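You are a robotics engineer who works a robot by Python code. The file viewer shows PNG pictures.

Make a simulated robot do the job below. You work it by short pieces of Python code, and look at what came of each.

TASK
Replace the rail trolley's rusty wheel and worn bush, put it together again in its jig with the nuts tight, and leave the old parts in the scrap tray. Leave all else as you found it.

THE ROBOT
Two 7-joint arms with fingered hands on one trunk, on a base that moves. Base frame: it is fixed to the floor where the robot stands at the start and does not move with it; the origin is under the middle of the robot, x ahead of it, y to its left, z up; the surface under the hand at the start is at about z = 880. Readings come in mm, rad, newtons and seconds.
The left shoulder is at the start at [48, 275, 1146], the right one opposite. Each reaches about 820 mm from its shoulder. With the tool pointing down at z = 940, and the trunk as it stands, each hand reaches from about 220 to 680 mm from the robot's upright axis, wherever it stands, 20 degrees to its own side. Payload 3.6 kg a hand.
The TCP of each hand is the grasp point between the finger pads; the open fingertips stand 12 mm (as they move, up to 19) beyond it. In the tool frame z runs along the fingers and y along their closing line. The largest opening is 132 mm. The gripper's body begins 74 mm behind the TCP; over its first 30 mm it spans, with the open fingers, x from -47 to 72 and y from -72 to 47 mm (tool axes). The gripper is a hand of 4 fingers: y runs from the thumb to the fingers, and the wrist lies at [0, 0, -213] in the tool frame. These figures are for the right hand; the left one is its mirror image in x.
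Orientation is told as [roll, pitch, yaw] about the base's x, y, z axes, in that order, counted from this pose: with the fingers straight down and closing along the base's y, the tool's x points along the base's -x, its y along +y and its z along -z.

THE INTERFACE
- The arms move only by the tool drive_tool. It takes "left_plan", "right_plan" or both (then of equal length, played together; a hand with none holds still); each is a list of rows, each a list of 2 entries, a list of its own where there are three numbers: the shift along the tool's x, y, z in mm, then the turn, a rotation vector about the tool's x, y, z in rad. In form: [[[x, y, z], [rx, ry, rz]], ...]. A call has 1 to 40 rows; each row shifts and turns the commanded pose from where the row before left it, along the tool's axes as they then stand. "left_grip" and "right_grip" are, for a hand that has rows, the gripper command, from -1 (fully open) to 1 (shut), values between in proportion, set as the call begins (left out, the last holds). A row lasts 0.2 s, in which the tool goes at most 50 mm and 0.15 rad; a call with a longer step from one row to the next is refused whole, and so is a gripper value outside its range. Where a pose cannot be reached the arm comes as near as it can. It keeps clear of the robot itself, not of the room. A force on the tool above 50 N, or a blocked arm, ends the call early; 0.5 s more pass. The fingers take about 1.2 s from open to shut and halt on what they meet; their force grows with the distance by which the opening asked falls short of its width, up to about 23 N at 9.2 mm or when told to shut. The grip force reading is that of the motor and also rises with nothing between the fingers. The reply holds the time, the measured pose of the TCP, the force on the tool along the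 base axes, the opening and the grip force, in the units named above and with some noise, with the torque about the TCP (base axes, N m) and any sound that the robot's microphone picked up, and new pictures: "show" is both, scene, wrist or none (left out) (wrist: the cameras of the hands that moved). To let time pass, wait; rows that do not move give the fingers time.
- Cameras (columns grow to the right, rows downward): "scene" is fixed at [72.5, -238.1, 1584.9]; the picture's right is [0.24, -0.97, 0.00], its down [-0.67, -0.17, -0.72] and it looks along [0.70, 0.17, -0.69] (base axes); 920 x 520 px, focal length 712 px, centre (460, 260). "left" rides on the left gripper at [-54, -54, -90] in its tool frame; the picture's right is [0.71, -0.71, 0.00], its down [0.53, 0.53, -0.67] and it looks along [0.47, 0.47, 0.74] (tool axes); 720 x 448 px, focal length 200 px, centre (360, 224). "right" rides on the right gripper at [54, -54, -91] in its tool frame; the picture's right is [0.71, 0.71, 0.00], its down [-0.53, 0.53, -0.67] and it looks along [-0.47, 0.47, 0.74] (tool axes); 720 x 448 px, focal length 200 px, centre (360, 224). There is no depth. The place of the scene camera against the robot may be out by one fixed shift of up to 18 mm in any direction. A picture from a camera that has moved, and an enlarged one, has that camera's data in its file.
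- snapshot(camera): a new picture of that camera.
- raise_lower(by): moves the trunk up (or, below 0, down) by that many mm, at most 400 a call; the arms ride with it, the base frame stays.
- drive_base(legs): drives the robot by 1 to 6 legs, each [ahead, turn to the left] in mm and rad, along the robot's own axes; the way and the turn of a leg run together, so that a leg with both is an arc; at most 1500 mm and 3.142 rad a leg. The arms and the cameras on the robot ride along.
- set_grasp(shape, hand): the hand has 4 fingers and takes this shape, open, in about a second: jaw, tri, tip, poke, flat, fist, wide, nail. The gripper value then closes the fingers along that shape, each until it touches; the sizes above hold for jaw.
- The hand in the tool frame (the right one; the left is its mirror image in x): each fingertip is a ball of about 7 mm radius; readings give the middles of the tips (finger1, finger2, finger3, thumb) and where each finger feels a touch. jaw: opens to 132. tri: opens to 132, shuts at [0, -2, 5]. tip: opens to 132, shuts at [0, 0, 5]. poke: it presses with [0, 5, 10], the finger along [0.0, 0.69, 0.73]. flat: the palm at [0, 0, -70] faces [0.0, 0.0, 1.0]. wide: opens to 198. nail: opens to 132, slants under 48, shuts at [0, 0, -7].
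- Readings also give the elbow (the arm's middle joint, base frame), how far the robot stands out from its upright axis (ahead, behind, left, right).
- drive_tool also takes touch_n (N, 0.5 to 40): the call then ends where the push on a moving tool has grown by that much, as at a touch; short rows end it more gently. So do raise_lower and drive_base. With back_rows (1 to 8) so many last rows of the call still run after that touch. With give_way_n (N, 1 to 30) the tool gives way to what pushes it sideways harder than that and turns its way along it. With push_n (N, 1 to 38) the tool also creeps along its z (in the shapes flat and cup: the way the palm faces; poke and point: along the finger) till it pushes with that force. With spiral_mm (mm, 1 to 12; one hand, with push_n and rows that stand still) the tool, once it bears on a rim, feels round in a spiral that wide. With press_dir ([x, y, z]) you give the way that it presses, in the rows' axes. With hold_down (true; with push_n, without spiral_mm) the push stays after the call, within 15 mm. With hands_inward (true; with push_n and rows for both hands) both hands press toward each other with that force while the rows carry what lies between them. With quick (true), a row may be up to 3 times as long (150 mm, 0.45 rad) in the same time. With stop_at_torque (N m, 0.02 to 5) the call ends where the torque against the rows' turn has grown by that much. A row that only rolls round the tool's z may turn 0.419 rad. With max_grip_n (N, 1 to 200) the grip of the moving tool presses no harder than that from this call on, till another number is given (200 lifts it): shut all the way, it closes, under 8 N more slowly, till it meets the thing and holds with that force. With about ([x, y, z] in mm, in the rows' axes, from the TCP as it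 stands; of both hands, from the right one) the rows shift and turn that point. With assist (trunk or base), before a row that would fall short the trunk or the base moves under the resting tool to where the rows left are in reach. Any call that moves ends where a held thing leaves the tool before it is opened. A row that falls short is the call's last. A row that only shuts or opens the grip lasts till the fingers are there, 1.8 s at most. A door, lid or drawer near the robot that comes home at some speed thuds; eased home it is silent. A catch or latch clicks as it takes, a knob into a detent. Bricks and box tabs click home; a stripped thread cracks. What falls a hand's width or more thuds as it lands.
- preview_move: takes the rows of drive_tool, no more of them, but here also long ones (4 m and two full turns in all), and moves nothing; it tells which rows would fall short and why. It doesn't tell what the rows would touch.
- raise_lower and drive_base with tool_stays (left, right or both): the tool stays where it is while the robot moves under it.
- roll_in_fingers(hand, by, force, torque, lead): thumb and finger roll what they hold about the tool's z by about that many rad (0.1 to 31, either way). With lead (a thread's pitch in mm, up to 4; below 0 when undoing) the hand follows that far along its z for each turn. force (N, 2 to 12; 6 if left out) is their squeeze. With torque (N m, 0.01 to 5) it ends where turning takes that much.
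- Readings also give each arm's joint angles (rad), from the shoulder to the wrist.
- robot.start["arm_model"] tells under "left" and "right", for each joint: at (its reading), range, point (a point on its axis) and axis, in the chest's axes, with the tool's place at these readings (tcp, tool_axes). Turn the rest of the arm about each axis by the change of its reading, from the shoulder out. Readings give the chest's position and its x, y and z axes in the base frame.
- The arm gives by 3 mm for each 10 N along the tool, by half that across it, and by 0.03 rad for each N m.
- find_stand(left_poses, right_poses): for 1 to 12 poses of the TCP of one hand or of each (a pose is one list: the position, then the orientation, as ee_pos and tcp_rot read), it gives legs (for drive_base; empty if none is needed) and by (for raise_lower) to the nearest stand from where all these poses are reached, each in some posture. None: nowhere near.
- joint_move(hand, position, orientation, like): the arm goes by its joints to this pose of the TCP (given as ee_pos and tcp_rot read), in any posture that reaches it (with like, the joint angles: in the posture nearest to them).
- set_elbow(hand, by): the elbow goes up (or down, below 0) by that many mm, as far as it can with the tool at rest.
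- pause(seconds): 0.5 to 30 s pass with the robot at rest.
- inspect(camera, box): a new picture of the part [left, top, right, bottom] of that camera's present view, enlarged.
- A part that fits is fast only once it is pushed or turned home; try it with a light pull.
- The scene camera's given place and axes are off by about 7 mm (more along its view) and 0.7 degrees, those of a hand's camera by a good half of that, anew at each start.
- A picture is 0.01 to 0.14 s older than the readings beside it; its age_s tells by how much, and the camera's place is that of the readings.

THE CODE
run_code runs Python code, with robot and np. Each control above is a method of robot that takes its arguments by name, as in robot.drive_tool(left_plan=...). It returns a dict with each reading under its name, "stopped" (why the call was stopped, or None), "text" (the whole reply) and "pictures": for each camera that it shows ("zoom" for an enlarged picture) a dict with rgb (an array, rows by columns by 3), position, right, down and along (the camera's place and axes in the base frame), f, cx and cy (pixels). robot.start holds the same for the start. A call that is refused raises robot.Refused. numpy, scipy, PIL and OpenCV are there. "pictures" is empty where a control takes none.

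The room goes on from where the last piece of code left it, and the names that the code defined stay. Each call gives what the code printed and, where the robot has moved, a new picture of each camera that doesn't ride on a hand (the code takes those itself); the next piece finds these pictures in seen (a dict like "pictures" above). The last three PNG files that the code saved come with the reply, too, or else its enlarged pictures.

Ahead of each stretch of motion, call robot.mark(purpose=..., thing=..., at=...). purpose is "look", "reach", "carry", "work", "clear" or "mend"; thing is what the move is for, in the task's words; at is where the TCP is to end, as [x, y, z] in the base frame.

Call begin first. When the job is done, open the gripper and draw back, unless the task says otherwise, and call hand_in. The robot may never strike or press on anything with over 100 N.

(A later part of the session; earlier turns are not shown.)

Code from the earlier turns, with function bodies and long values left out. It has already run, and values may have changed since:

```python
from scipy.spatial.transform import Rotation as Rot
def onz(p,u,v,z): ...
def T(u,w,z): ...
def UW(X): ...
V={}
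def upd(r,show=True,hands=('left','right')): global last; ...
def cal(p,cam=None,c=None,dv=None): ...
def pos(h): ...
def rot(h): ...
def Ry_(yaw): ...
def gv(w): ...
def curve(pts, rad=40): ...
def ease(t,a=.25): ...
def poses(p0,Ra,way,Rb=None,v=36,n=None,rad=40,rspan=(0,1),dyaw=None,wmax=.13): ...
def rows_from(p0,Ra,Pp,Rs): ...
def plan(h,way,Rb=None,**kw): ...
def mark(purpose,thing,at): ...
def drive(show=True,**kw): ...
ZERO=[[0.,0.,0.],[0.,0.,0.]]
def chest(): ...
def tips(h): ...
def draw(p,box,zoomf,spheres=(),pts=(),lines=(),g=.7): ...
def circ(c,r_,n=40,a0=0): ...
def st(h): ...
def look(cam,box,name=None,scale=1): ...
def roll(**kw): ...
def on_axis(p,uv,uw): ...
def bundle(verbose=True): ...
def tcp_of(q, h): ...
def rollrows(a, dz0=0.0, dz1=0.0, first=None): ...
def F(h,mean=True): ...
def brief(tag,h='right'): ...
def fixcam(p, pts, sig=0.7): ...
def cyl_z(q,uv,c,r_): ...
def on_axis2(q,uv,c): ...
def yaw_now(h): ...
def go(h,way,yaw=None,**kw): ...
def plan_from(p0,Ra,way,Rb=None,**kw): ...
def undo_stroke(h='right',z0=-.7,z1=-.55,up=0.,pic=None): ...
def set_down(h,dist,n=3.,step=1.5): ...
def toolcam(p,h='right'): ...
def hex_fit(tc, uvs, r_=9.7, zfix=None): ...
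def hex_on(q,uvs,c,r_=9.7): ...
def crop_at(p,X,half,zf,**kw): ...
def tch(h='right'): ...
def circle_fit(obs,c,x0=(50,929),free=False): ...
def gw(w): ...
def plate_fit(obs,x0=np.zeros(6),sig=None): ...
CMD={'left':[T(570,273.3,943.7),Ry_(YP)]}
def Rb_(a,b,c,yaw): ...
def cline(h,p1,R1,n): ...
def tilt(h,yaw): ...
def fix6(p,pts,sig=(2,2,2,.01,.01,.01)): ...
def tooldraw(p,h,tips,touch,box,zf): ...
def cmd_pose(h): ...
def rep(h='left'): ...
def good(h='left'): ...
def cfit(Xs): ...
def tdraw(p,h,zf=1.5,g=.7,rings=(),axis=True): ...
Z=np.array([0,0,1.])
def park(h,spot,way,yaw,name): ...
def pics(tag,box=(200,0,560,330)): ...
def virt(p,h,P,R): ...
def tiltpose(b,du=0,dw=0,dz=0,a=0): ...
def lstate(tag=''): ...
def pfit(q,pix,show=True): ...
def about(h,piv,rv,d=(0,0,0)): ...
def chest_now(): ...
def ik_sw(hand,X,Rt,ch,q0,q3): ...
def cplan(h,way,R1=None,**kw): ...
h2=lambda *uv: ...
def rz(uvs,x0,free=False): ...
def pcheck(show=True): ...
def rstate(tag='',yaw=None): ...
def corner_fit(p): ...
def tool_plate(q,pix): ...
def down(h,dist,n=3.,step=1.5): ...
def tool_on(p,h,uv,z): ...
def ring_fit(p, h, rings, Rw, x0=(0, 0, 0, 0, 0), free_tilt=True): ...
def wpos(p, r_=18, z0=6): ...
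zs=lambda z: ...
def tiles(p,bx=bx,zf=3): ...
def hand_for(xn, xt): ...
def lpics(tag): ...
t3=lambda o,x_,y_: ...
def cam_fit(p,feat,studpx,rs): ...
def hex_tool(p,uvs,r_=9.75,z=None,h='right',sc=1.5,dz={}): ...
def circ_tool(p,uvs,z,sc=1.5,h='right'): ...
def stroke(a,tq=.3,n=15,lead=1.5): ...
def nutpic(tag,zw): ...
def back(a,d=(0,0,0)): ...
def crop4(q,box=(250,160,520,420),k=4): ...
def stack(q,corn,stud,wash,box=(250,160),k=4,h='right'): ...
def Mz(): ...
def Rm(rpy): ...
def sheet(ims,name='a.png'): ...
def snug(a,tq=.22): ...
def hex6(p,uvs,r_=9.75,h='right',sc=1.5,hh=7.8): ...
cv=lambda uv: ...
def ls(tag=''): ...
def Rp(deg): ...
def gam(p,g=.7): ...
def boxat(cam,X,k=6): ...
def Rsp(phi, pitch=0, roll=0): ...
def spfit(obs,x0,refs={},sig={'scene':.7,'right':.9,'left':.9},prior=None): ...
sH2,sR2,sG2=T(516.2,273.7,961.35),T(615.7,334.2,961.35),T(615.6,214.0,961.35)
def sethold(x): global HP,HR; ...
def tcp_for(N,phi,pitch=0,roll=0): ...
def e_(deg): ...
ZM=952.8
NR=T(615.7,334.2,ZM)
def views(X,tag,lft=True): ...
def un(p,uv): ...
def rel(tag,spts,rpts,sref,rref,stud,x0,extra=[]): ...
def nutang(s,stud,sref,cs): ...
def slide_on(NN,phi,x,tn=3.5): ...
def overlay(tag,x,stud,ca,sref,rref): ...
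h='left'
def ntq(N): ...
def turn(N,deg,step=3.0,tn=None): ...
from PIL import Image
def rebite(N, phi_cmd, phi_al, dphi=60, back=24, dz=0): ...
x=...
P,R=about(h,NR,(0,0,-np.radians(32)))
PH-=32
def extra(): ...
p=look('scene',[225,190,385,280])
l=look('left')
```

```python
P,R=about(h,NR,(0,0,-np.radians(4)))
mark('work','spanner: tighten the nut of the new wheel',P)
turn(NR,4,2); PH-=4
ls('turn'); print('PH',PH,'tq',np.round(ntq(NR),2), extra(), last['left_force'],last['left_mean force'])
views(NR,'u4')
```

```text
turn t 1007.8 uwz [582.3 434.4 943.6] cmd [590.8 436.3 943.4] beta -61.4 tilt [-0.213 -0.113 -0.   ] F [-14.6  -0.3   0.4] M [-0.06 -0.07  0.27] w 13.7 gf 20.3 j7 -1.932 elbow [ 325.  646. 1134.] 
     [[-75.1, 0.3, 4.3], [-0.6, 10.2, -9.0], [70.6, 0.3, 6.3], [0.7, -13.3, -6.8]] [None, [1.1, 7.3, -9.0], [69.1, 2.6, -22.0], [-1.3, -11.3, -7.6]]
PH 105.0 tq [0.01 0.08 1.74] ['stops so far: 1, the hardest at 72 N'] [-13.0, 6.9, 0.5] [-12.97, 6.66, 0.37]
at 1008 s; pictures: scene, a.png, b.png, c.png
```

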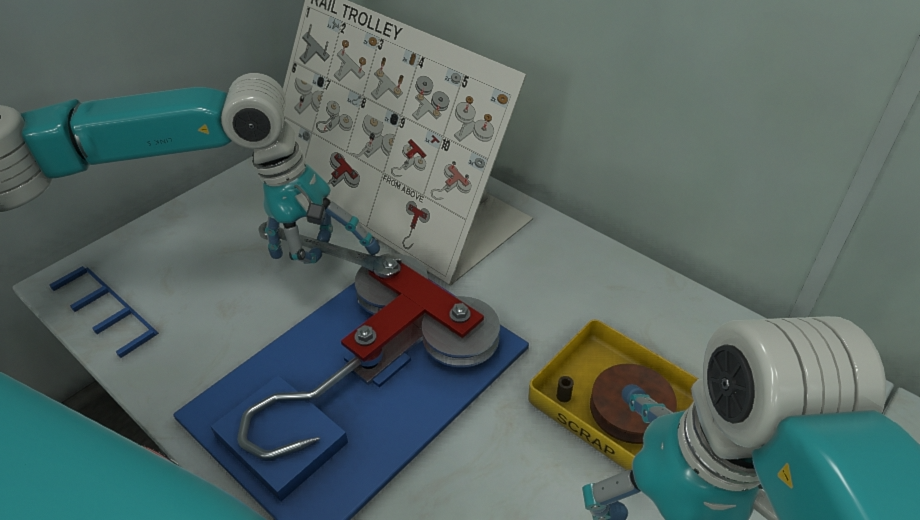

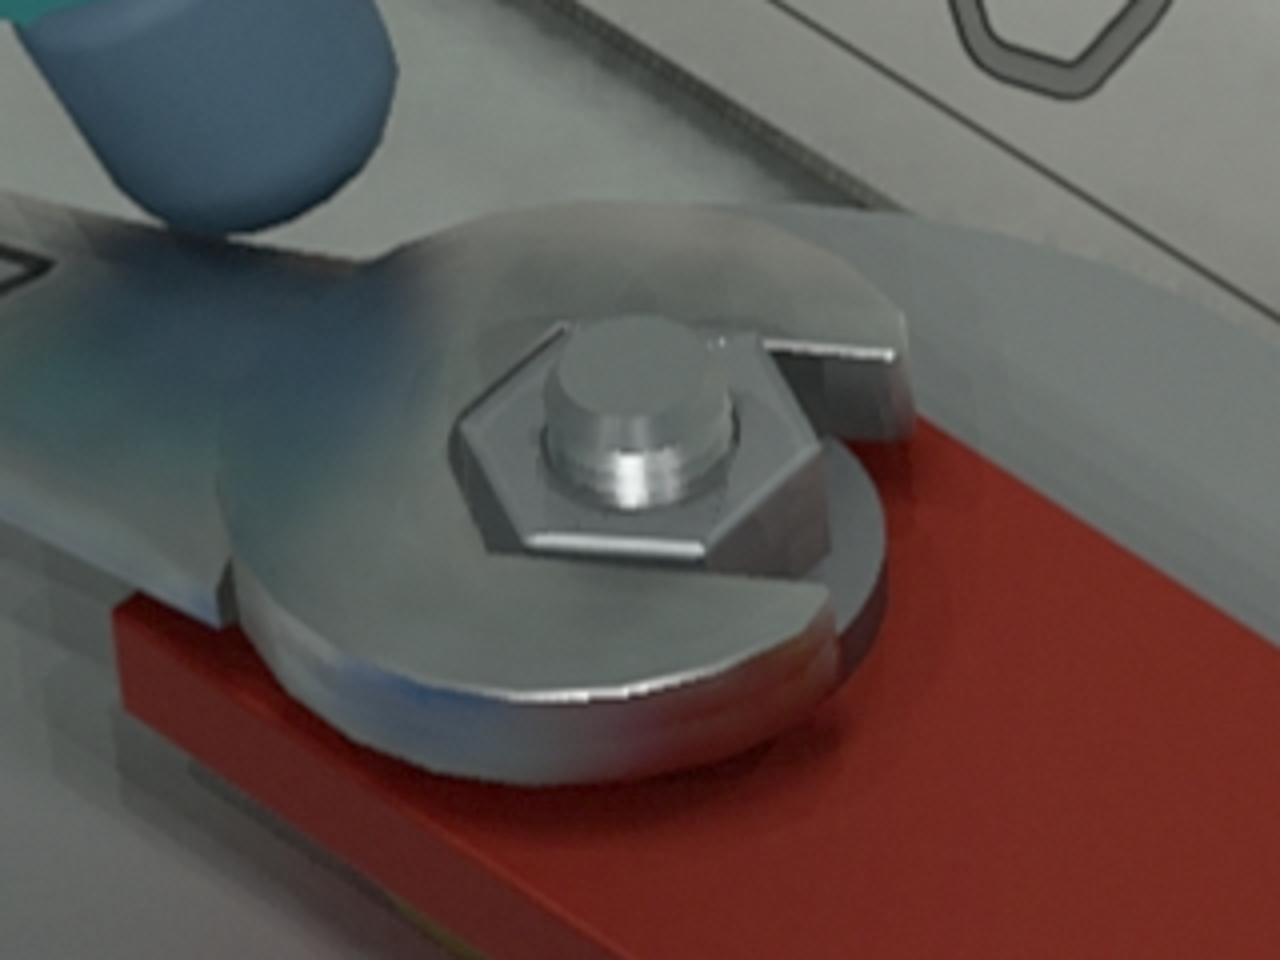

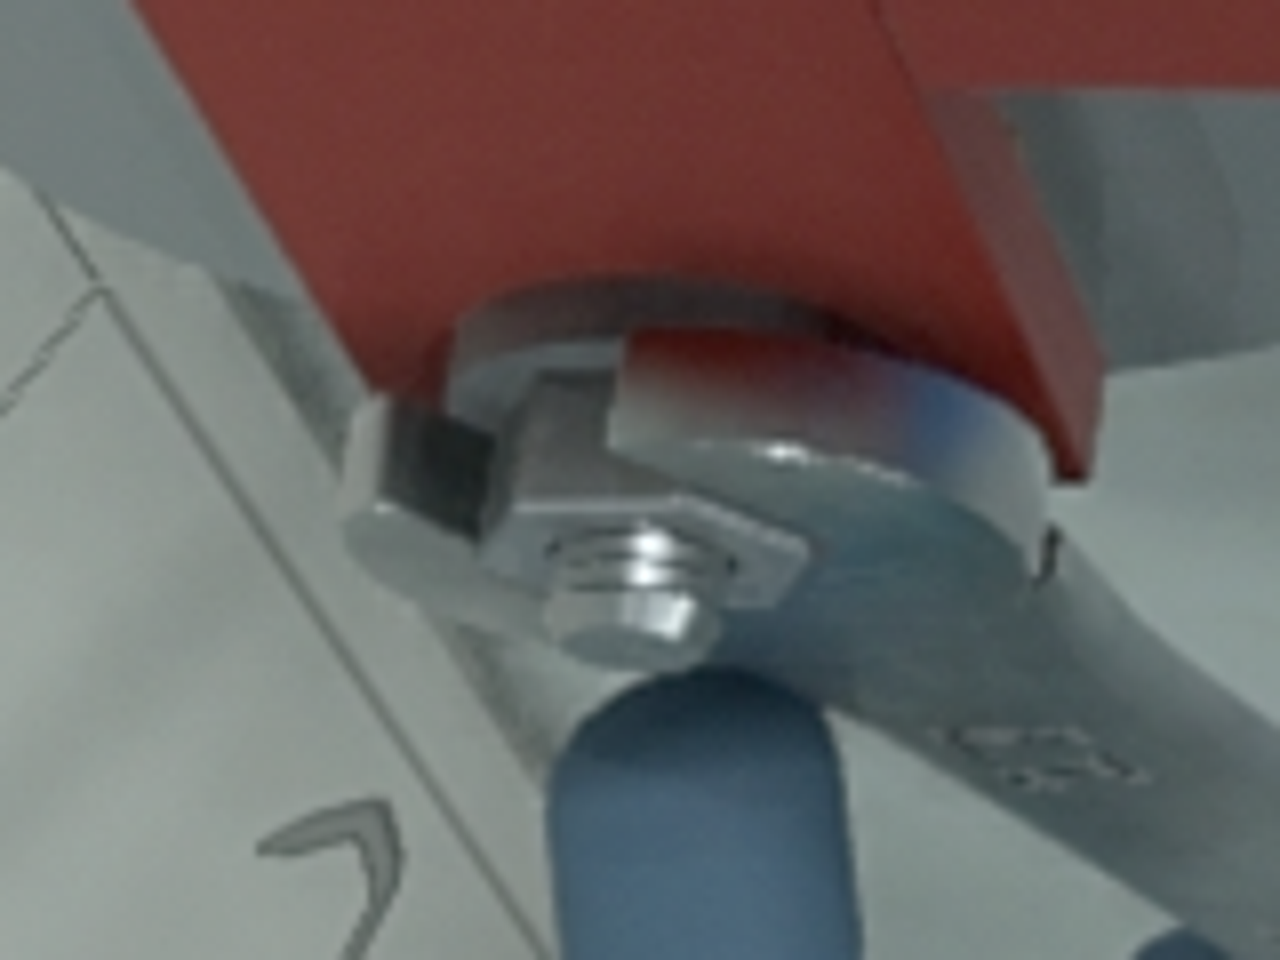

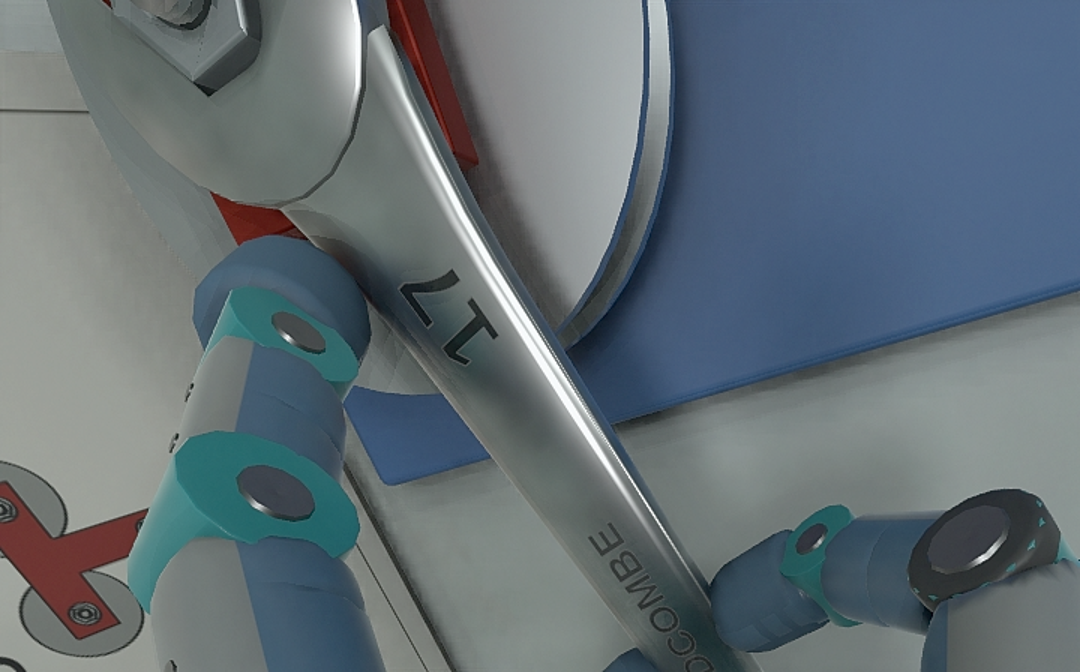

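```python
ca=nutang(V['su4'],sR2,(635,368),[(566,325),(758,337),(819,448),(706,549),(527,541),(462,427)]); print(ca)
x=rel('u4',dict(tf=(893,356),tfb=(903,440),sn=(487,551),tn=(826,591)),dict(tn=(612,442),tf=(378,508),tnb=(626,335)),(635,368),(626,645),sR2,[*UW(NR),110.3,0,0])
overlay('u4',x,sR2,ca,(635,368),(626,645))
Pa,Ra=pos(h),rot(h)
print('old HP',np.round(HP,1),'new',np.round(Ra.T@(T(*x[:3])-Pa),1), 'dR',np.round(np.degrees(Rot.from_matrix(HR.T@Ra.T@Rsp(*x[3:6])).as_rotvec()),1))
sc=cal(seen['scene']) if 'cam' in seen['scene'] else None
p=look('scene',[200,370,380,490]); gam(p).resize((1080,720),Image.BICUBIC).save('b.png'); HK=p
print(p['rgb'].shape)
```

```text
centre [-0.15  0.06] corners [9.4 4.7 6.2 7.4 7.2 6.3] r [9.9 9.5 9.5 9.5 9.7 9.7]
6.883320067200098
N [614.71 335.66 952.19] phi,pitch,roll [108.   -0.7   1.4] sd [0.25 0.37 0.33 0.54 0.72 0.56] chi 0.73 offs [array([1.5, 0.8]), array([0.3, 1. ])]
old HP [-101.3  -26.3   15.1] new [-101.3  -18.8   16.1] dR [2.  0.8 2.7]
(520, 920, 3)
at 1008 s; pictures: a.png, b.png
```

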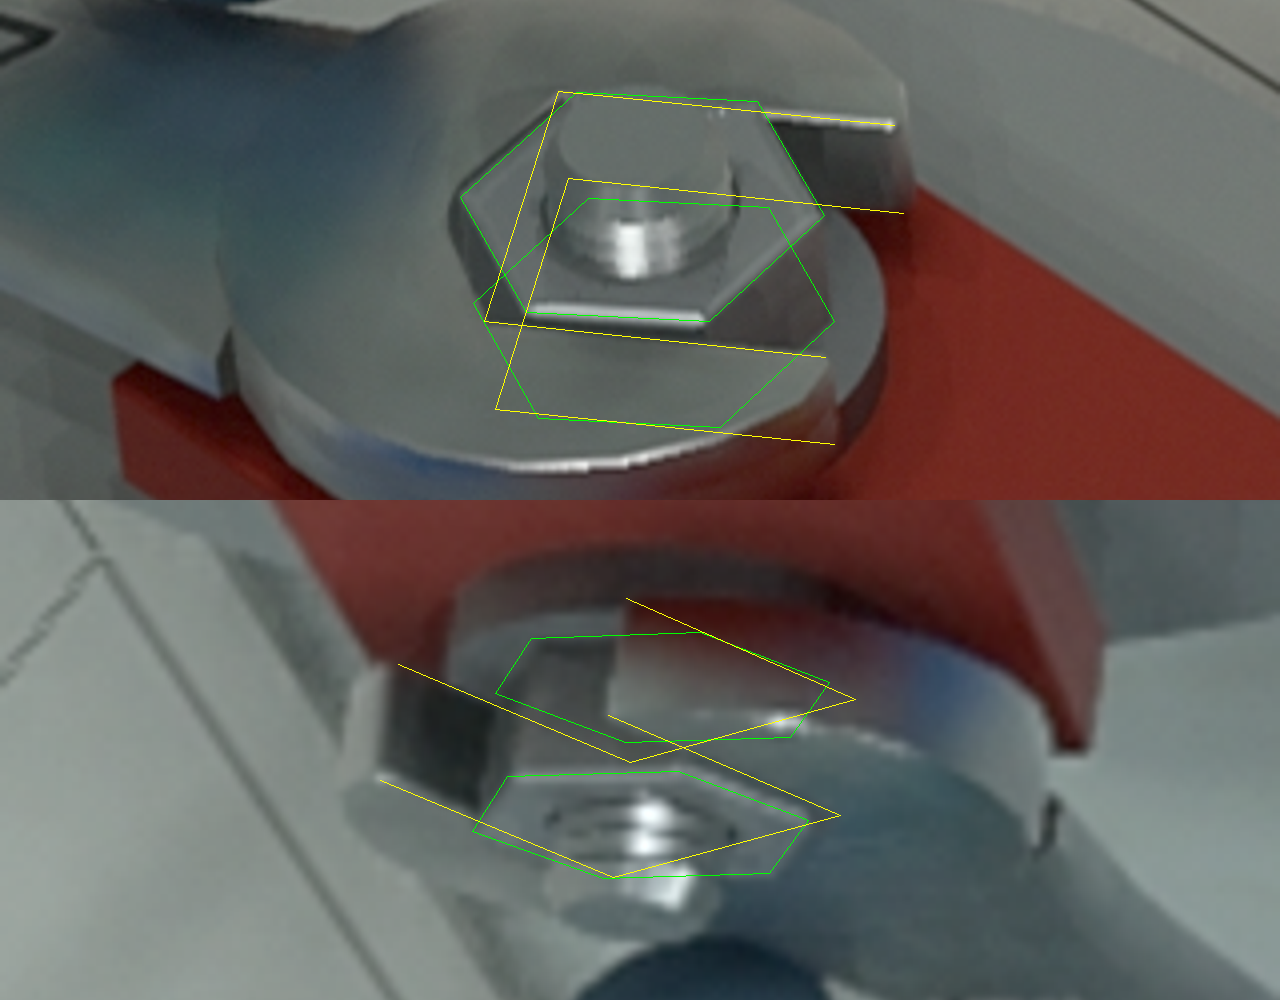

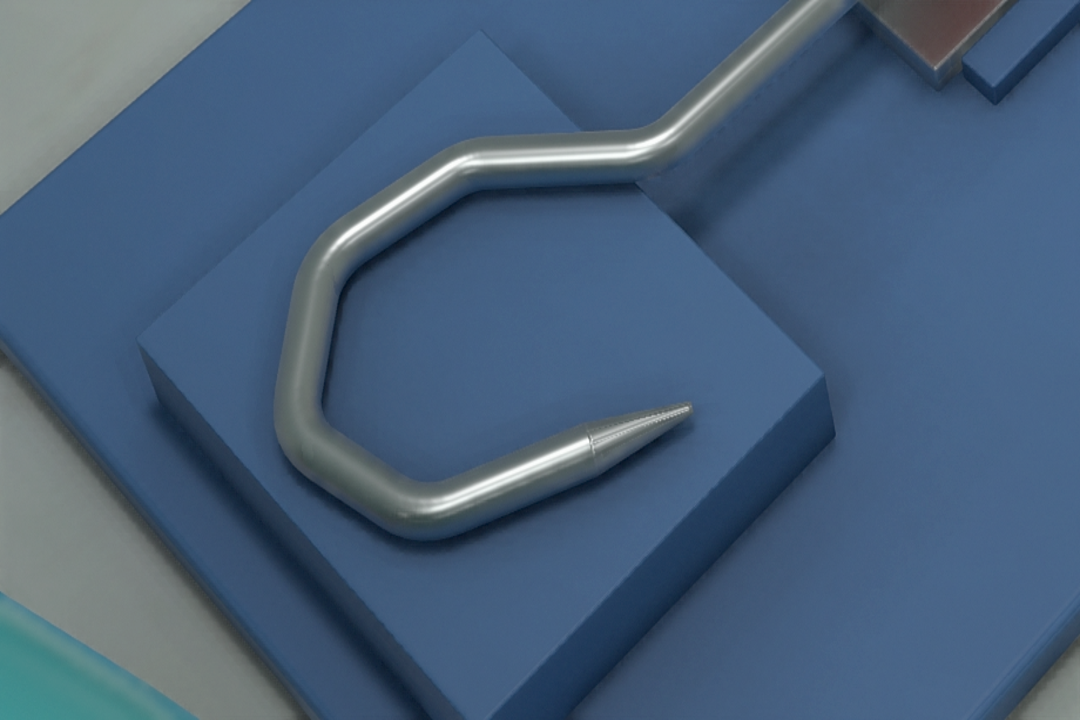

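```python
c=cal(HK)
print([np.round(UW(onz(c,u_*920/1080,v_*520/720,917.5))[:2]) for u_,v_ in [(655,145),(470,162),(325,255),(300,440),(425,515),(690,408)]])
HPo,HRo=HP.copy(),HR.copy()
HPn,HRn=Ra.T@(T(*x[:3])-Pa),Ra.T@Rsp(*x[3:6])
HP=HPo+.8*(HPn-HPo); HR=HRo@Rot.from_rotvec(.8*Rot.from_matrix(HRo.T@HRn).as_rotvec()).as_matrix()
NH=T(516.2,273.7,ZM); NG=T(615.6,214.0,ZM)
from scipy.interpolate import PchipInterpolator
def head_pts(N,phi):
    R_=Rsp(phi); a=np.radians(15); ax=np.array([np.cos(a),np.sin(a),0]); sd=np.array([-np.sin(a),np.cos(a),0])
    pts=[13.6*ax+s*y*sd for s in(1,-1) for y in (8.7,11.5)]+[-2*ax+19.5*(np.cos(t)*ax+np.sin(t)*sd) for t in np.radians(np.arange(45,316,15))]
    return np.array([N+R_@p for p in pts])
def spath(keys,ns):
    # keys: (u,w,z,phi); ns rows between keys
    K=np.array(keys,float); t=np.r_[0,np.cumsum(ns)]; f=PchipInterpolator(t,K); return f(np.arange(1,t[-1]+1))
def srows(Q,first=None):
    P0,R0=CMD[h]; Ps,Rs=zip(*[tcp_for(T(*q[:3]),q[3]) for q in Q]); Ps=list(Ps); Rs=list(Rs)
    if first:
        Ps=[P0+(Ps[0]-P0)*(i+1)/(first+1) for i in range(first)]+Ps
        rv=Rot.from_matrix(R0.T@Rs[0]).as_rotvec(); Rs=[R0@Rot.from_rotvec(rv*(i+1)/(first+1)).as_matrix() for i in range(first)]+Rs
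    return rows_from(P0,R0,Ps,Rs),Ps,Rs
def kk(N,phi,b,dz=0,ph2=None): return [*UW(N-e_(phi-165)*b+Z*dz),phi if ph2 is None else ph2]
keys=[kk(NR,111.5,1.5,-.4),kk(NR,111.5,1.5,-.4),kk(NR,111.5,25,0),[575,358,ZM+7,120],[505,322,ZM+8,144],[487,296,ZM+4,154],kk(NH,156,27,.8)]
Q=spath(keys,[1,4,2,4,2,2])
rows,Ps,Rs=srows(Q,1)
for q,P,R in zip(Q,Ps[1:],Rs[1:]):
    hp=head_pts(T(*q[:3]),q[3]); 
    print(np.round(q,1),'dR %.1f dH %.1f'%(np.linalg.norm((hp-sR2)[:,:2],axis=1).min(),np.linalg.norm((hp-sH2)[:,:2],axis=1).min()),'tcp',np.round(UW(P)),'f3',np.round(UW(P+R@[70.6,.3,6.3])))
print(robot.preview_move(left_plan=rows)['text'][:300]); print(max(np.linalg.norm(r[0]) for r in rows),max(np.linalg.norm(r[1]) for r in rows))
```

```text
[array([432., 277.]), array([402., 305.]), array([368., 312.]), array([341., 284.]), array([349., 251.]), array([400., 227.])]
[614.8 335.4 952.4 111.5] dR 14.9 dH 96.7 tcp [577. 432. 943.] f3 [541. 489. 919.]
[613.7 337.9 952.4 111.5] dR 12.5 dH 97.2 tcp [576. 435. 943.] f3 [539. 491. 919.]
[610.8 343.6 952.5 111.5] dR 7.7 dH 98.1 tcp [573. 440. 943.] f3 [537. 497. 919.]
[606.3 349.9 952.6 111.5] dR 8.3 dH 98.8 tcp [568. 447. 943.] f3 [532. 503. 919.]
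[600.8 354.3 952.8 111.5] dR 14.3 dH 97.8 tcp [563. 451. 943.] f3 [527. 507. 920.]
[590.1 356.8 956.2 114.5] dR 20.4 dH 92.1 tcp [547. 452. 946.] f3 [508. 506. 923.]
[575.  358.  959.8 120. ] dR 32.0 dH 83.7 tcp [523. 448. 950.] f3 [479. 498. 927.]
[558.  354.4 960.2 125.5] dR 44.8 dH 71.8 tcp [498. 439. 950.] f3 [449. 485. 927.]
[538.4 345.4 960.6 131.7] dR 61.1 dH 56.2 tcp [469. 423. 951.] f3 [416. 463. 927.]
[519.7 333.7 960.7 138.1] dR 78.8 dH 41.6 tcp [442. 403. 951.] f3 [385. 437. 928.]
[505.  322.  960.8 144. ] dR 94.1 dH 31.4 tcp [421. 383. 951.] f3 [360. 411. 928.]
[493.1 309.  959.2 149.9] dR 107.9 dH 24.3 tcp [403. 361. 949.] f3 [340. 383. 926.]
[487.  296.  956.8 154. ] dR 116.9 dH 19.9 tcp [393. 342. 947.] f3 [329. 359. 924.]
[487.3 286.1 955.1 155.4] dR 119.6 dH 17.0 tcp [393. 329. 945.] f3 [328. 345. 922.]
[489.5 277.9 953.6 156. ] dR 120.5 dH 16.0 tcp [394. 320. 944.] f3 [329. 335. 920.]
every row is in reach
left fingertips at the last pose, as now bent (base frame): [[553.0, 45.0, 960.0], [503.0, 104.0, 954.0], [446.0, 138.0, 922.0], [487.0, 85.0, 952.0]]
33.52337263927287 0.11146665955522853
at 1008 s; pictures: scene
```

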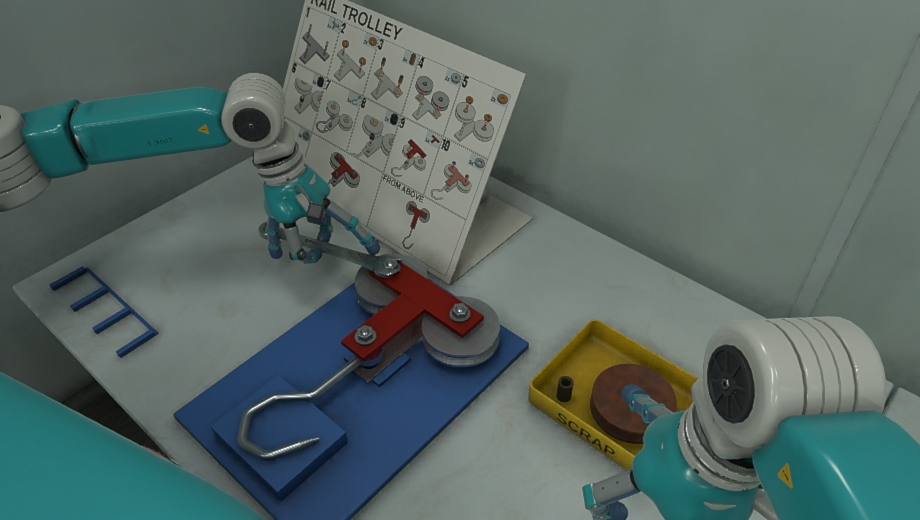

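```python
def srows(Q,first=0):
    P0,R0=CMD[h]; Ps,Rs=zip(*[tcp_for(T(*q[:3]),q[3],q[4]) for q in Q]); Ps=list(Ps); Rs=list(Rs)
    if first:
        rv=Rot.from_matrix(R0.T@Rs[0]).as_rotvec()
        Ps=[P0+(Ps[0]-P0)*(i+1)/(first+1) for i in range(first)]+Ps
        Rs=[R0@Rot.from_rotvec(rv*(i+1)/(first+1)).as_matrix() for i in range(first)]+Rs
    return rows_from(P0,R0,Ps,Rs),Ps,Rs
def kk(N,phi,b,dz=0,pitch=0): return [*UW(N-e_(phi-165)*b+Z*dz),phi,pitch]
off=[kk(NR,111.3,b,-.4,-.5) for b in (1.5,3,9,17,25)]
Q=np.vstack([off,spath([off[-1],[575,362,ZM+6,120,-1],[505,322,ZM+7,144,-2.2],[487,296,ZM+4,154,-2.5],kk(NH,156,27,.8,-2.5)],[2,4,2,2])])
rows,Ps,Rs=srows(Q,1)
print([round(np.linalg.norm((head_pts(T(*q[:3]),q[3])-sR2)[:,:2],axis=1).min(),1) for q in Q],np.round(UW(Ps[-1]+Rs[-1]@[70.6,.3,6.3])))
mark('carry',"spanner to the hook's nut",Ps[-1])
drive(False,left_plan=rows+[ZERO]*2); CMD[h]=[Ps[-1],Rs[-1]]; ls('to hook'); print(extra())
PH=156
views(NH-e_(PH-165)*12,'h1')
```

```text
[np.float64(14.9), np.float64(13.7), np.float64(9.8), np.float64(9.3), np.float64(14.3), np.float64(24.3), np.float64(34.8), np.float64(46.5), np.float64(61.6), np.float64(78.9), np.float64(94.1), np.float64(107.9), np.float64(116.9), np.float64(119.6), np.float64(120.5)] [328. 336. 928.]
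to hook t 1011.9 uwz [391.3 318.7 950.3] cmd [394.2 320.5 948.4] beta -13.1 tilt [-0.063 -0.195 -0.002] F [-0.2 -0.3 -1.8] M [0.   0.01 0.02] w 13.1 gf 19.5 j7 -0.164 elbow [ 340.  623. 1154.] 
     [[-75.1, 0.3, 4.3], [-0.1, 11.7, -8.8], [72.2, 0.2, 4.8], [0.2, -12.7, -7.1]] [None, [1.1, 8.5, -7.4], [70.3, 3.0, -21.4], [-1.3, -9.2, -6.5]]
['stops so far: 1, the hardest at 72 N']
at 1012 s; pictures: scene, a.png, b.png, c.png
```

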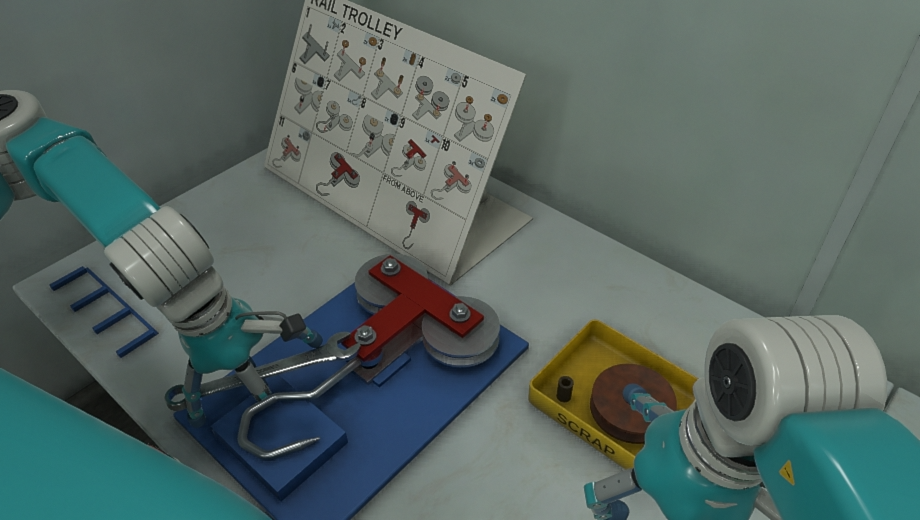

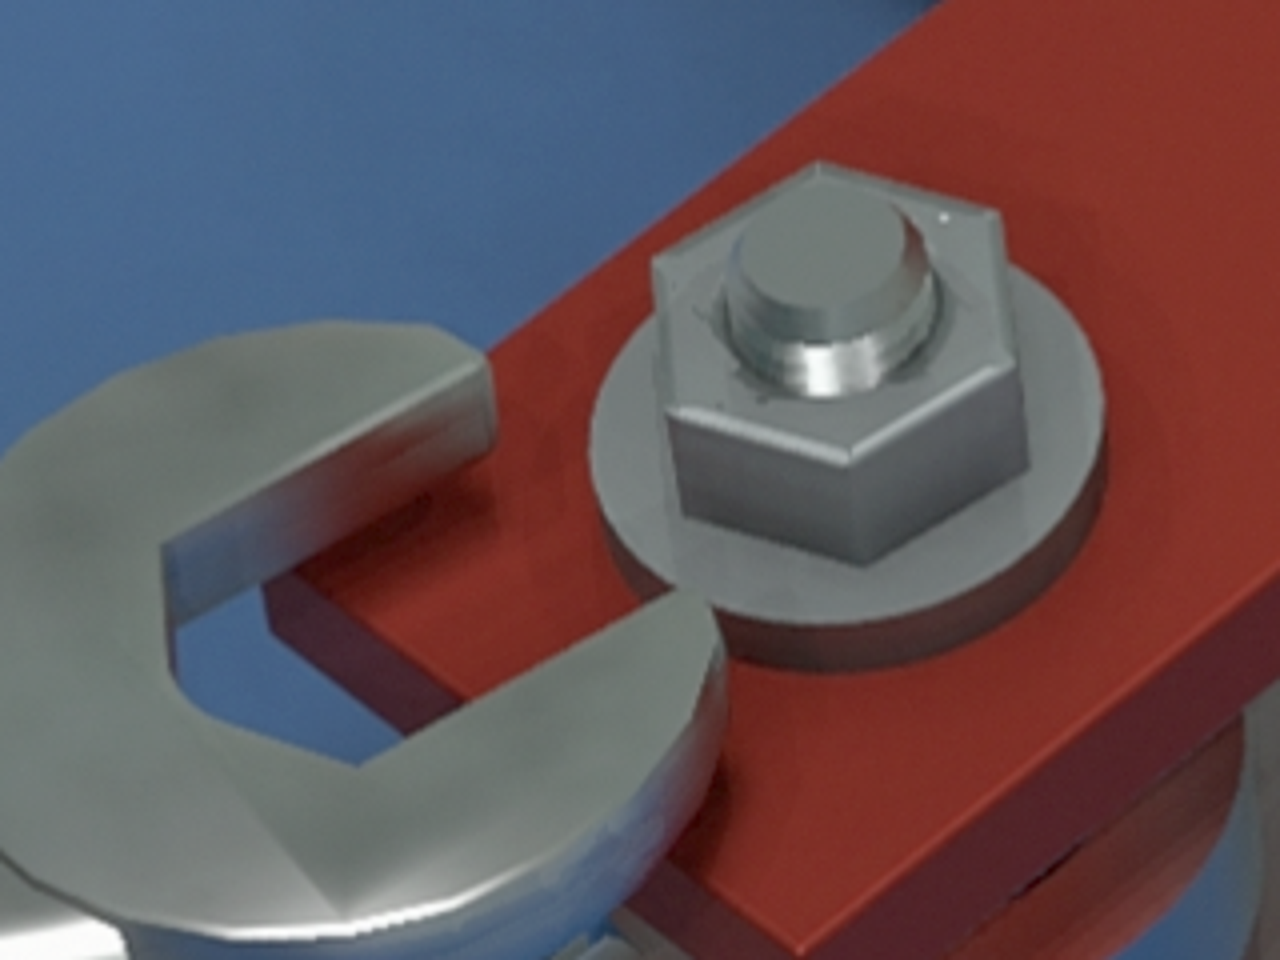

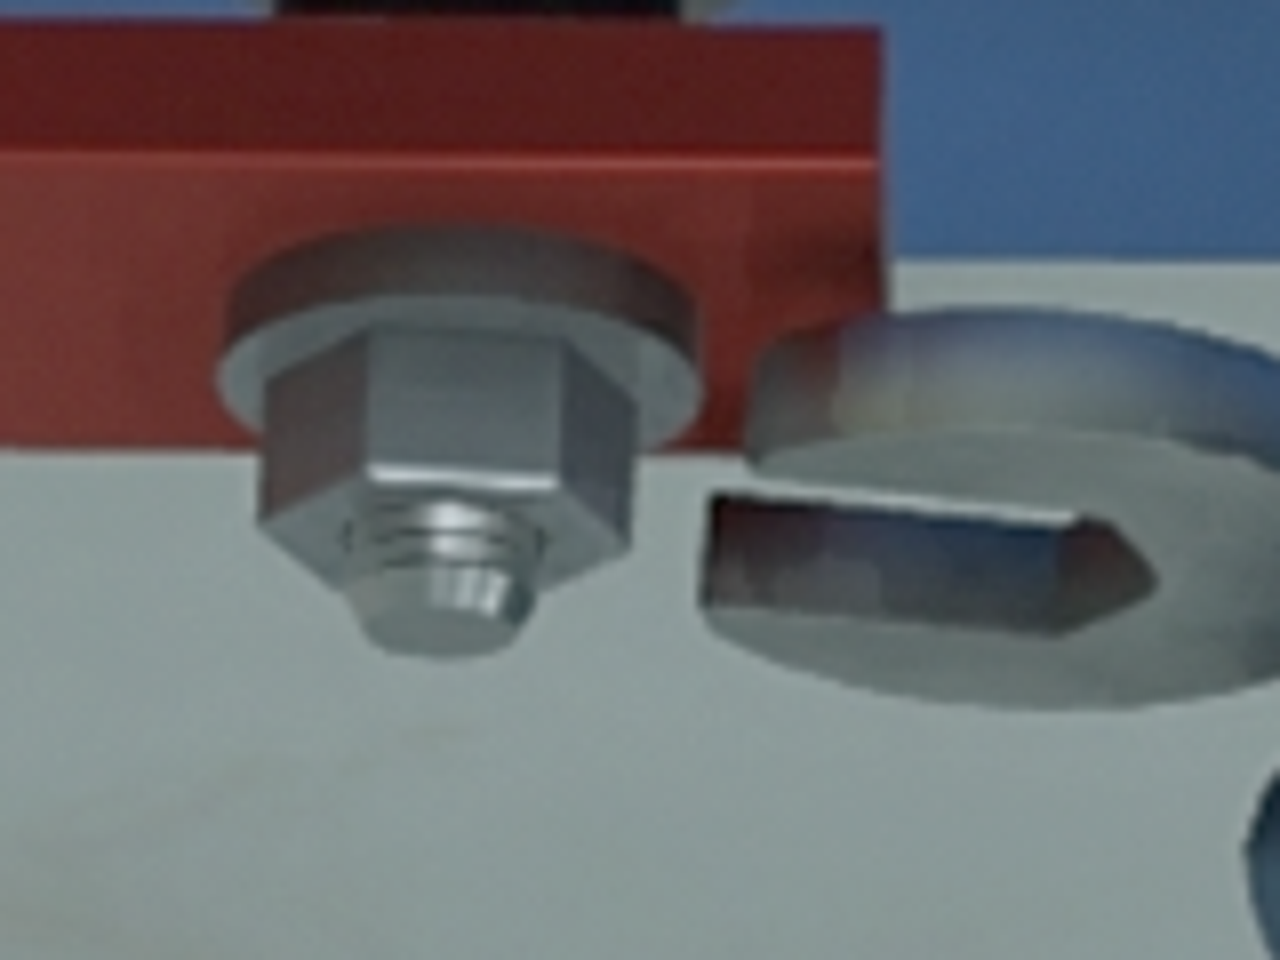

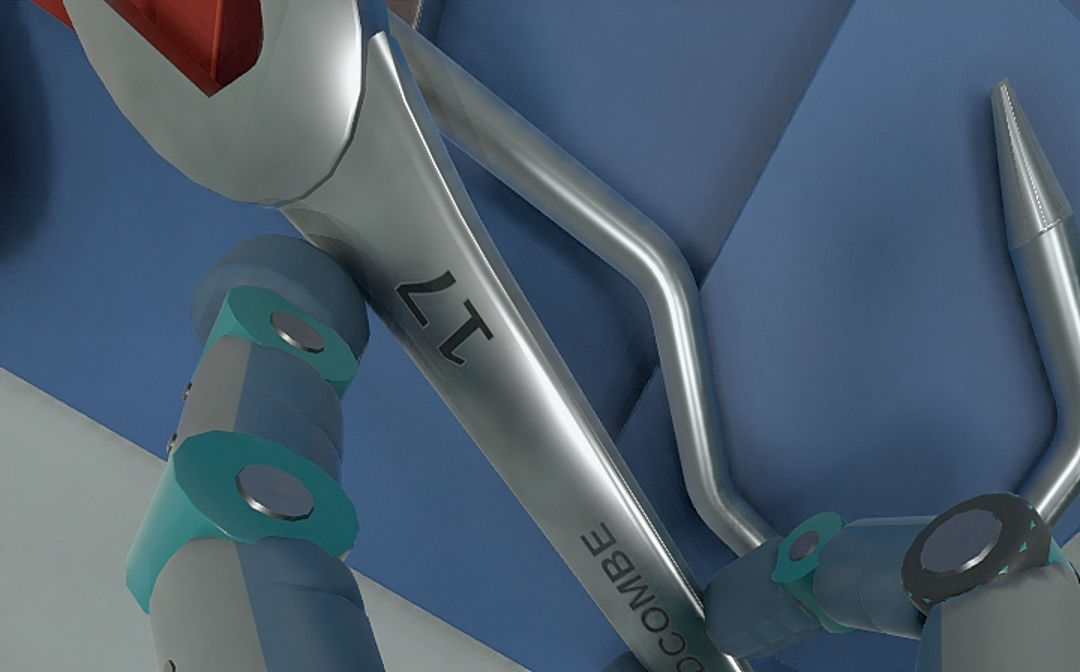

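```python
N0=UW(NH-e_(PH-165)*27)
sref,rref=(820,246),(443,630)
x=rel('h1',dict(sf=(164,548),sfb=(177,626),tf=(480,358),tfb=(492,450),sn=(358,769),tn=(680,587)),dict(tn=(752,470),sn=(1075,512),sf=(1055,633),tf=(704,606),tfb=(710,494)),sref,rref,sH2,[*N0,PH,-2.5,0])
ca=nutang(V['sh1'],sH2,sref,[(818,162),(998,211),(1014,368),(850,464),(667,412),(652,262)]); print(ca)
overlay('h1',x,sH2,ca,sref,rref)
PH=ca+105
d=T(*x[:3])-NH; print('PH',PH,'along',d@e_(PH-165),'side',d@e_(PH-75),'z',d[2])
```

```text
N [488.59 278.11 952.7 ] phi,pitch,roll [156.8  -2.3   1.6] sd [0.14 0.3  0.24 0.35 0.43 0.43] chi 1.59 offs [array([-2.3,  0.5]), array([ 4.6, -0.4])]
centre [ 0.16 -0.  ] corners [51.6 52.6 50.1 52.  51.7 51.9] r [ 9.9 10.   9.9  9.6  9.5  9.7]
51.65503485920466
PH 156.65503485920465 along -27.956119622618335 side 0.3567217740868138 z -0.10233351845704419
at 1012 s; pictures: a.png
```

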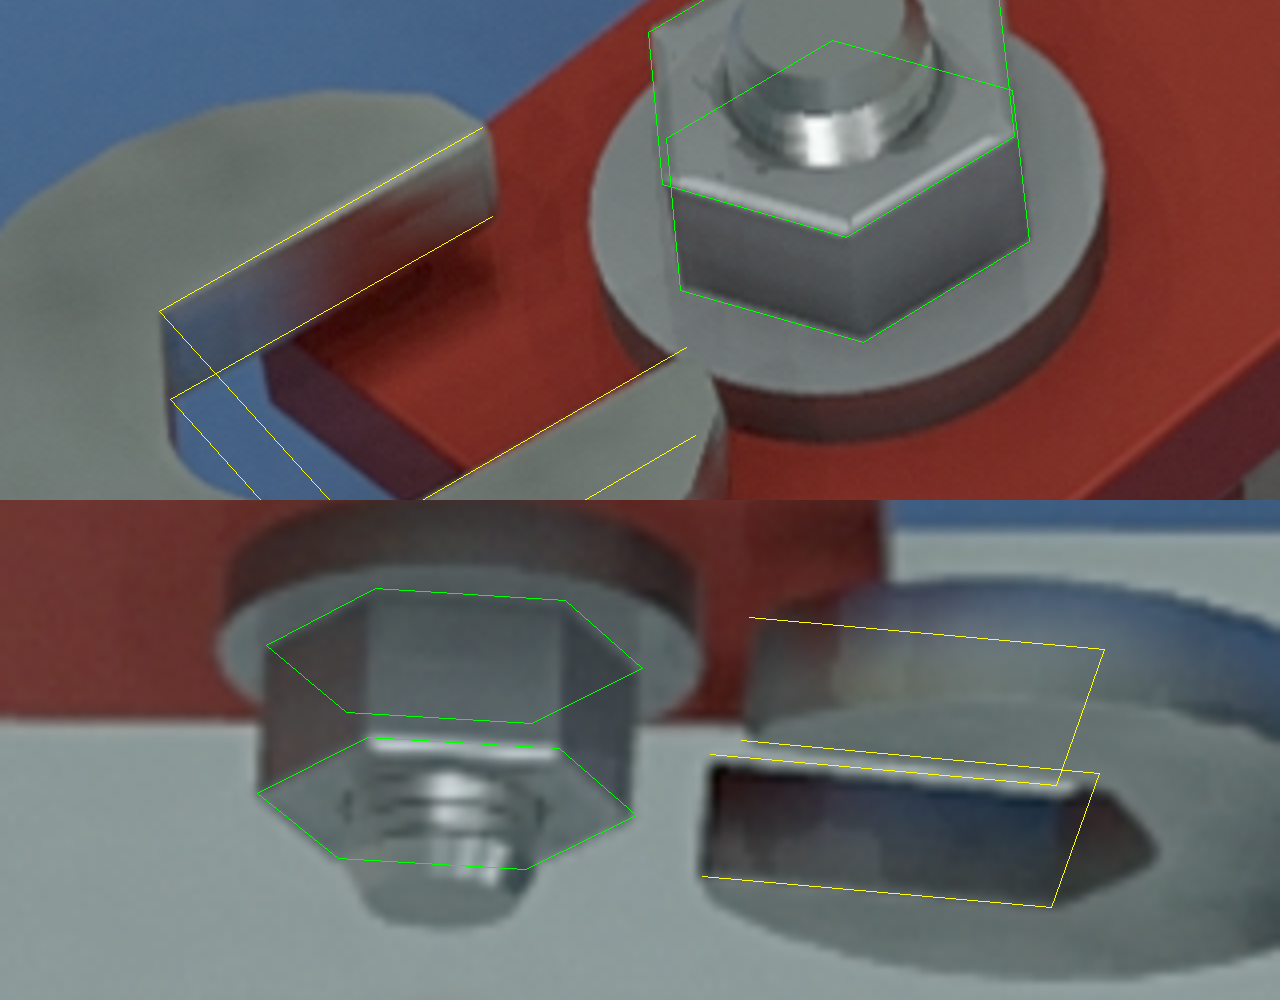

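```python
def slide_on(NN,phi,x,tn=4.5,pitch=0,roll=0):
    ax=e_(phi-165); d=(T(*x[:3])-NN)@ax
    rows=cline(h,*tcp_for(NN+ax*(d+3),phi,pitch,roll),2)+cline(h,*tcp_for(NN+ax*.3,phi,pitch,roll),9)
    drive(False,left_plan=rows,touch_n=tn); ls('slid')
    if last['stopped']: CMD[h][0]=(cmd_pose(h)[0]+pos(h))/2
sethold(x); NH=T(516.2,273.7,953.1)
mark('work',"spanner onto the hook's nut",tcp_for(NH,PH,-2)[0])
slide_on(NH,PH,x,4.5,-2,0.8)
views(NH,'h2')
```

```text
slid t 1013.6 uwz [398.5 318.8 950.4] cmd [422.2 316.2 948.2] beta -12.5 tilt [-0.073 -0.193 -0.003] F [-2.   1.2 -1.8] M [-0.   -0.04  0.06] w 11.6 gf 20.0 j7 -0.18 elbow [ 340.  621. 1150.] stopped in row 6 (left hand): the force on the tool changed by as much as was asked; the commanded pose now lies on the row's line, as far along as the tool got
     [[-75.1, 0.3, 4.3], [0.4, 10.9, -8.4], [74.2, 0.0, 5.3], [1.2, -9.9, -9.9]] [None, [0.7, 10.5, -7.7], [72.2, 4.7, -23.5], [-0.5, -8.9, -8.9]]
at 1014 s; pictures: scene, a.png, b.png, c.png
```

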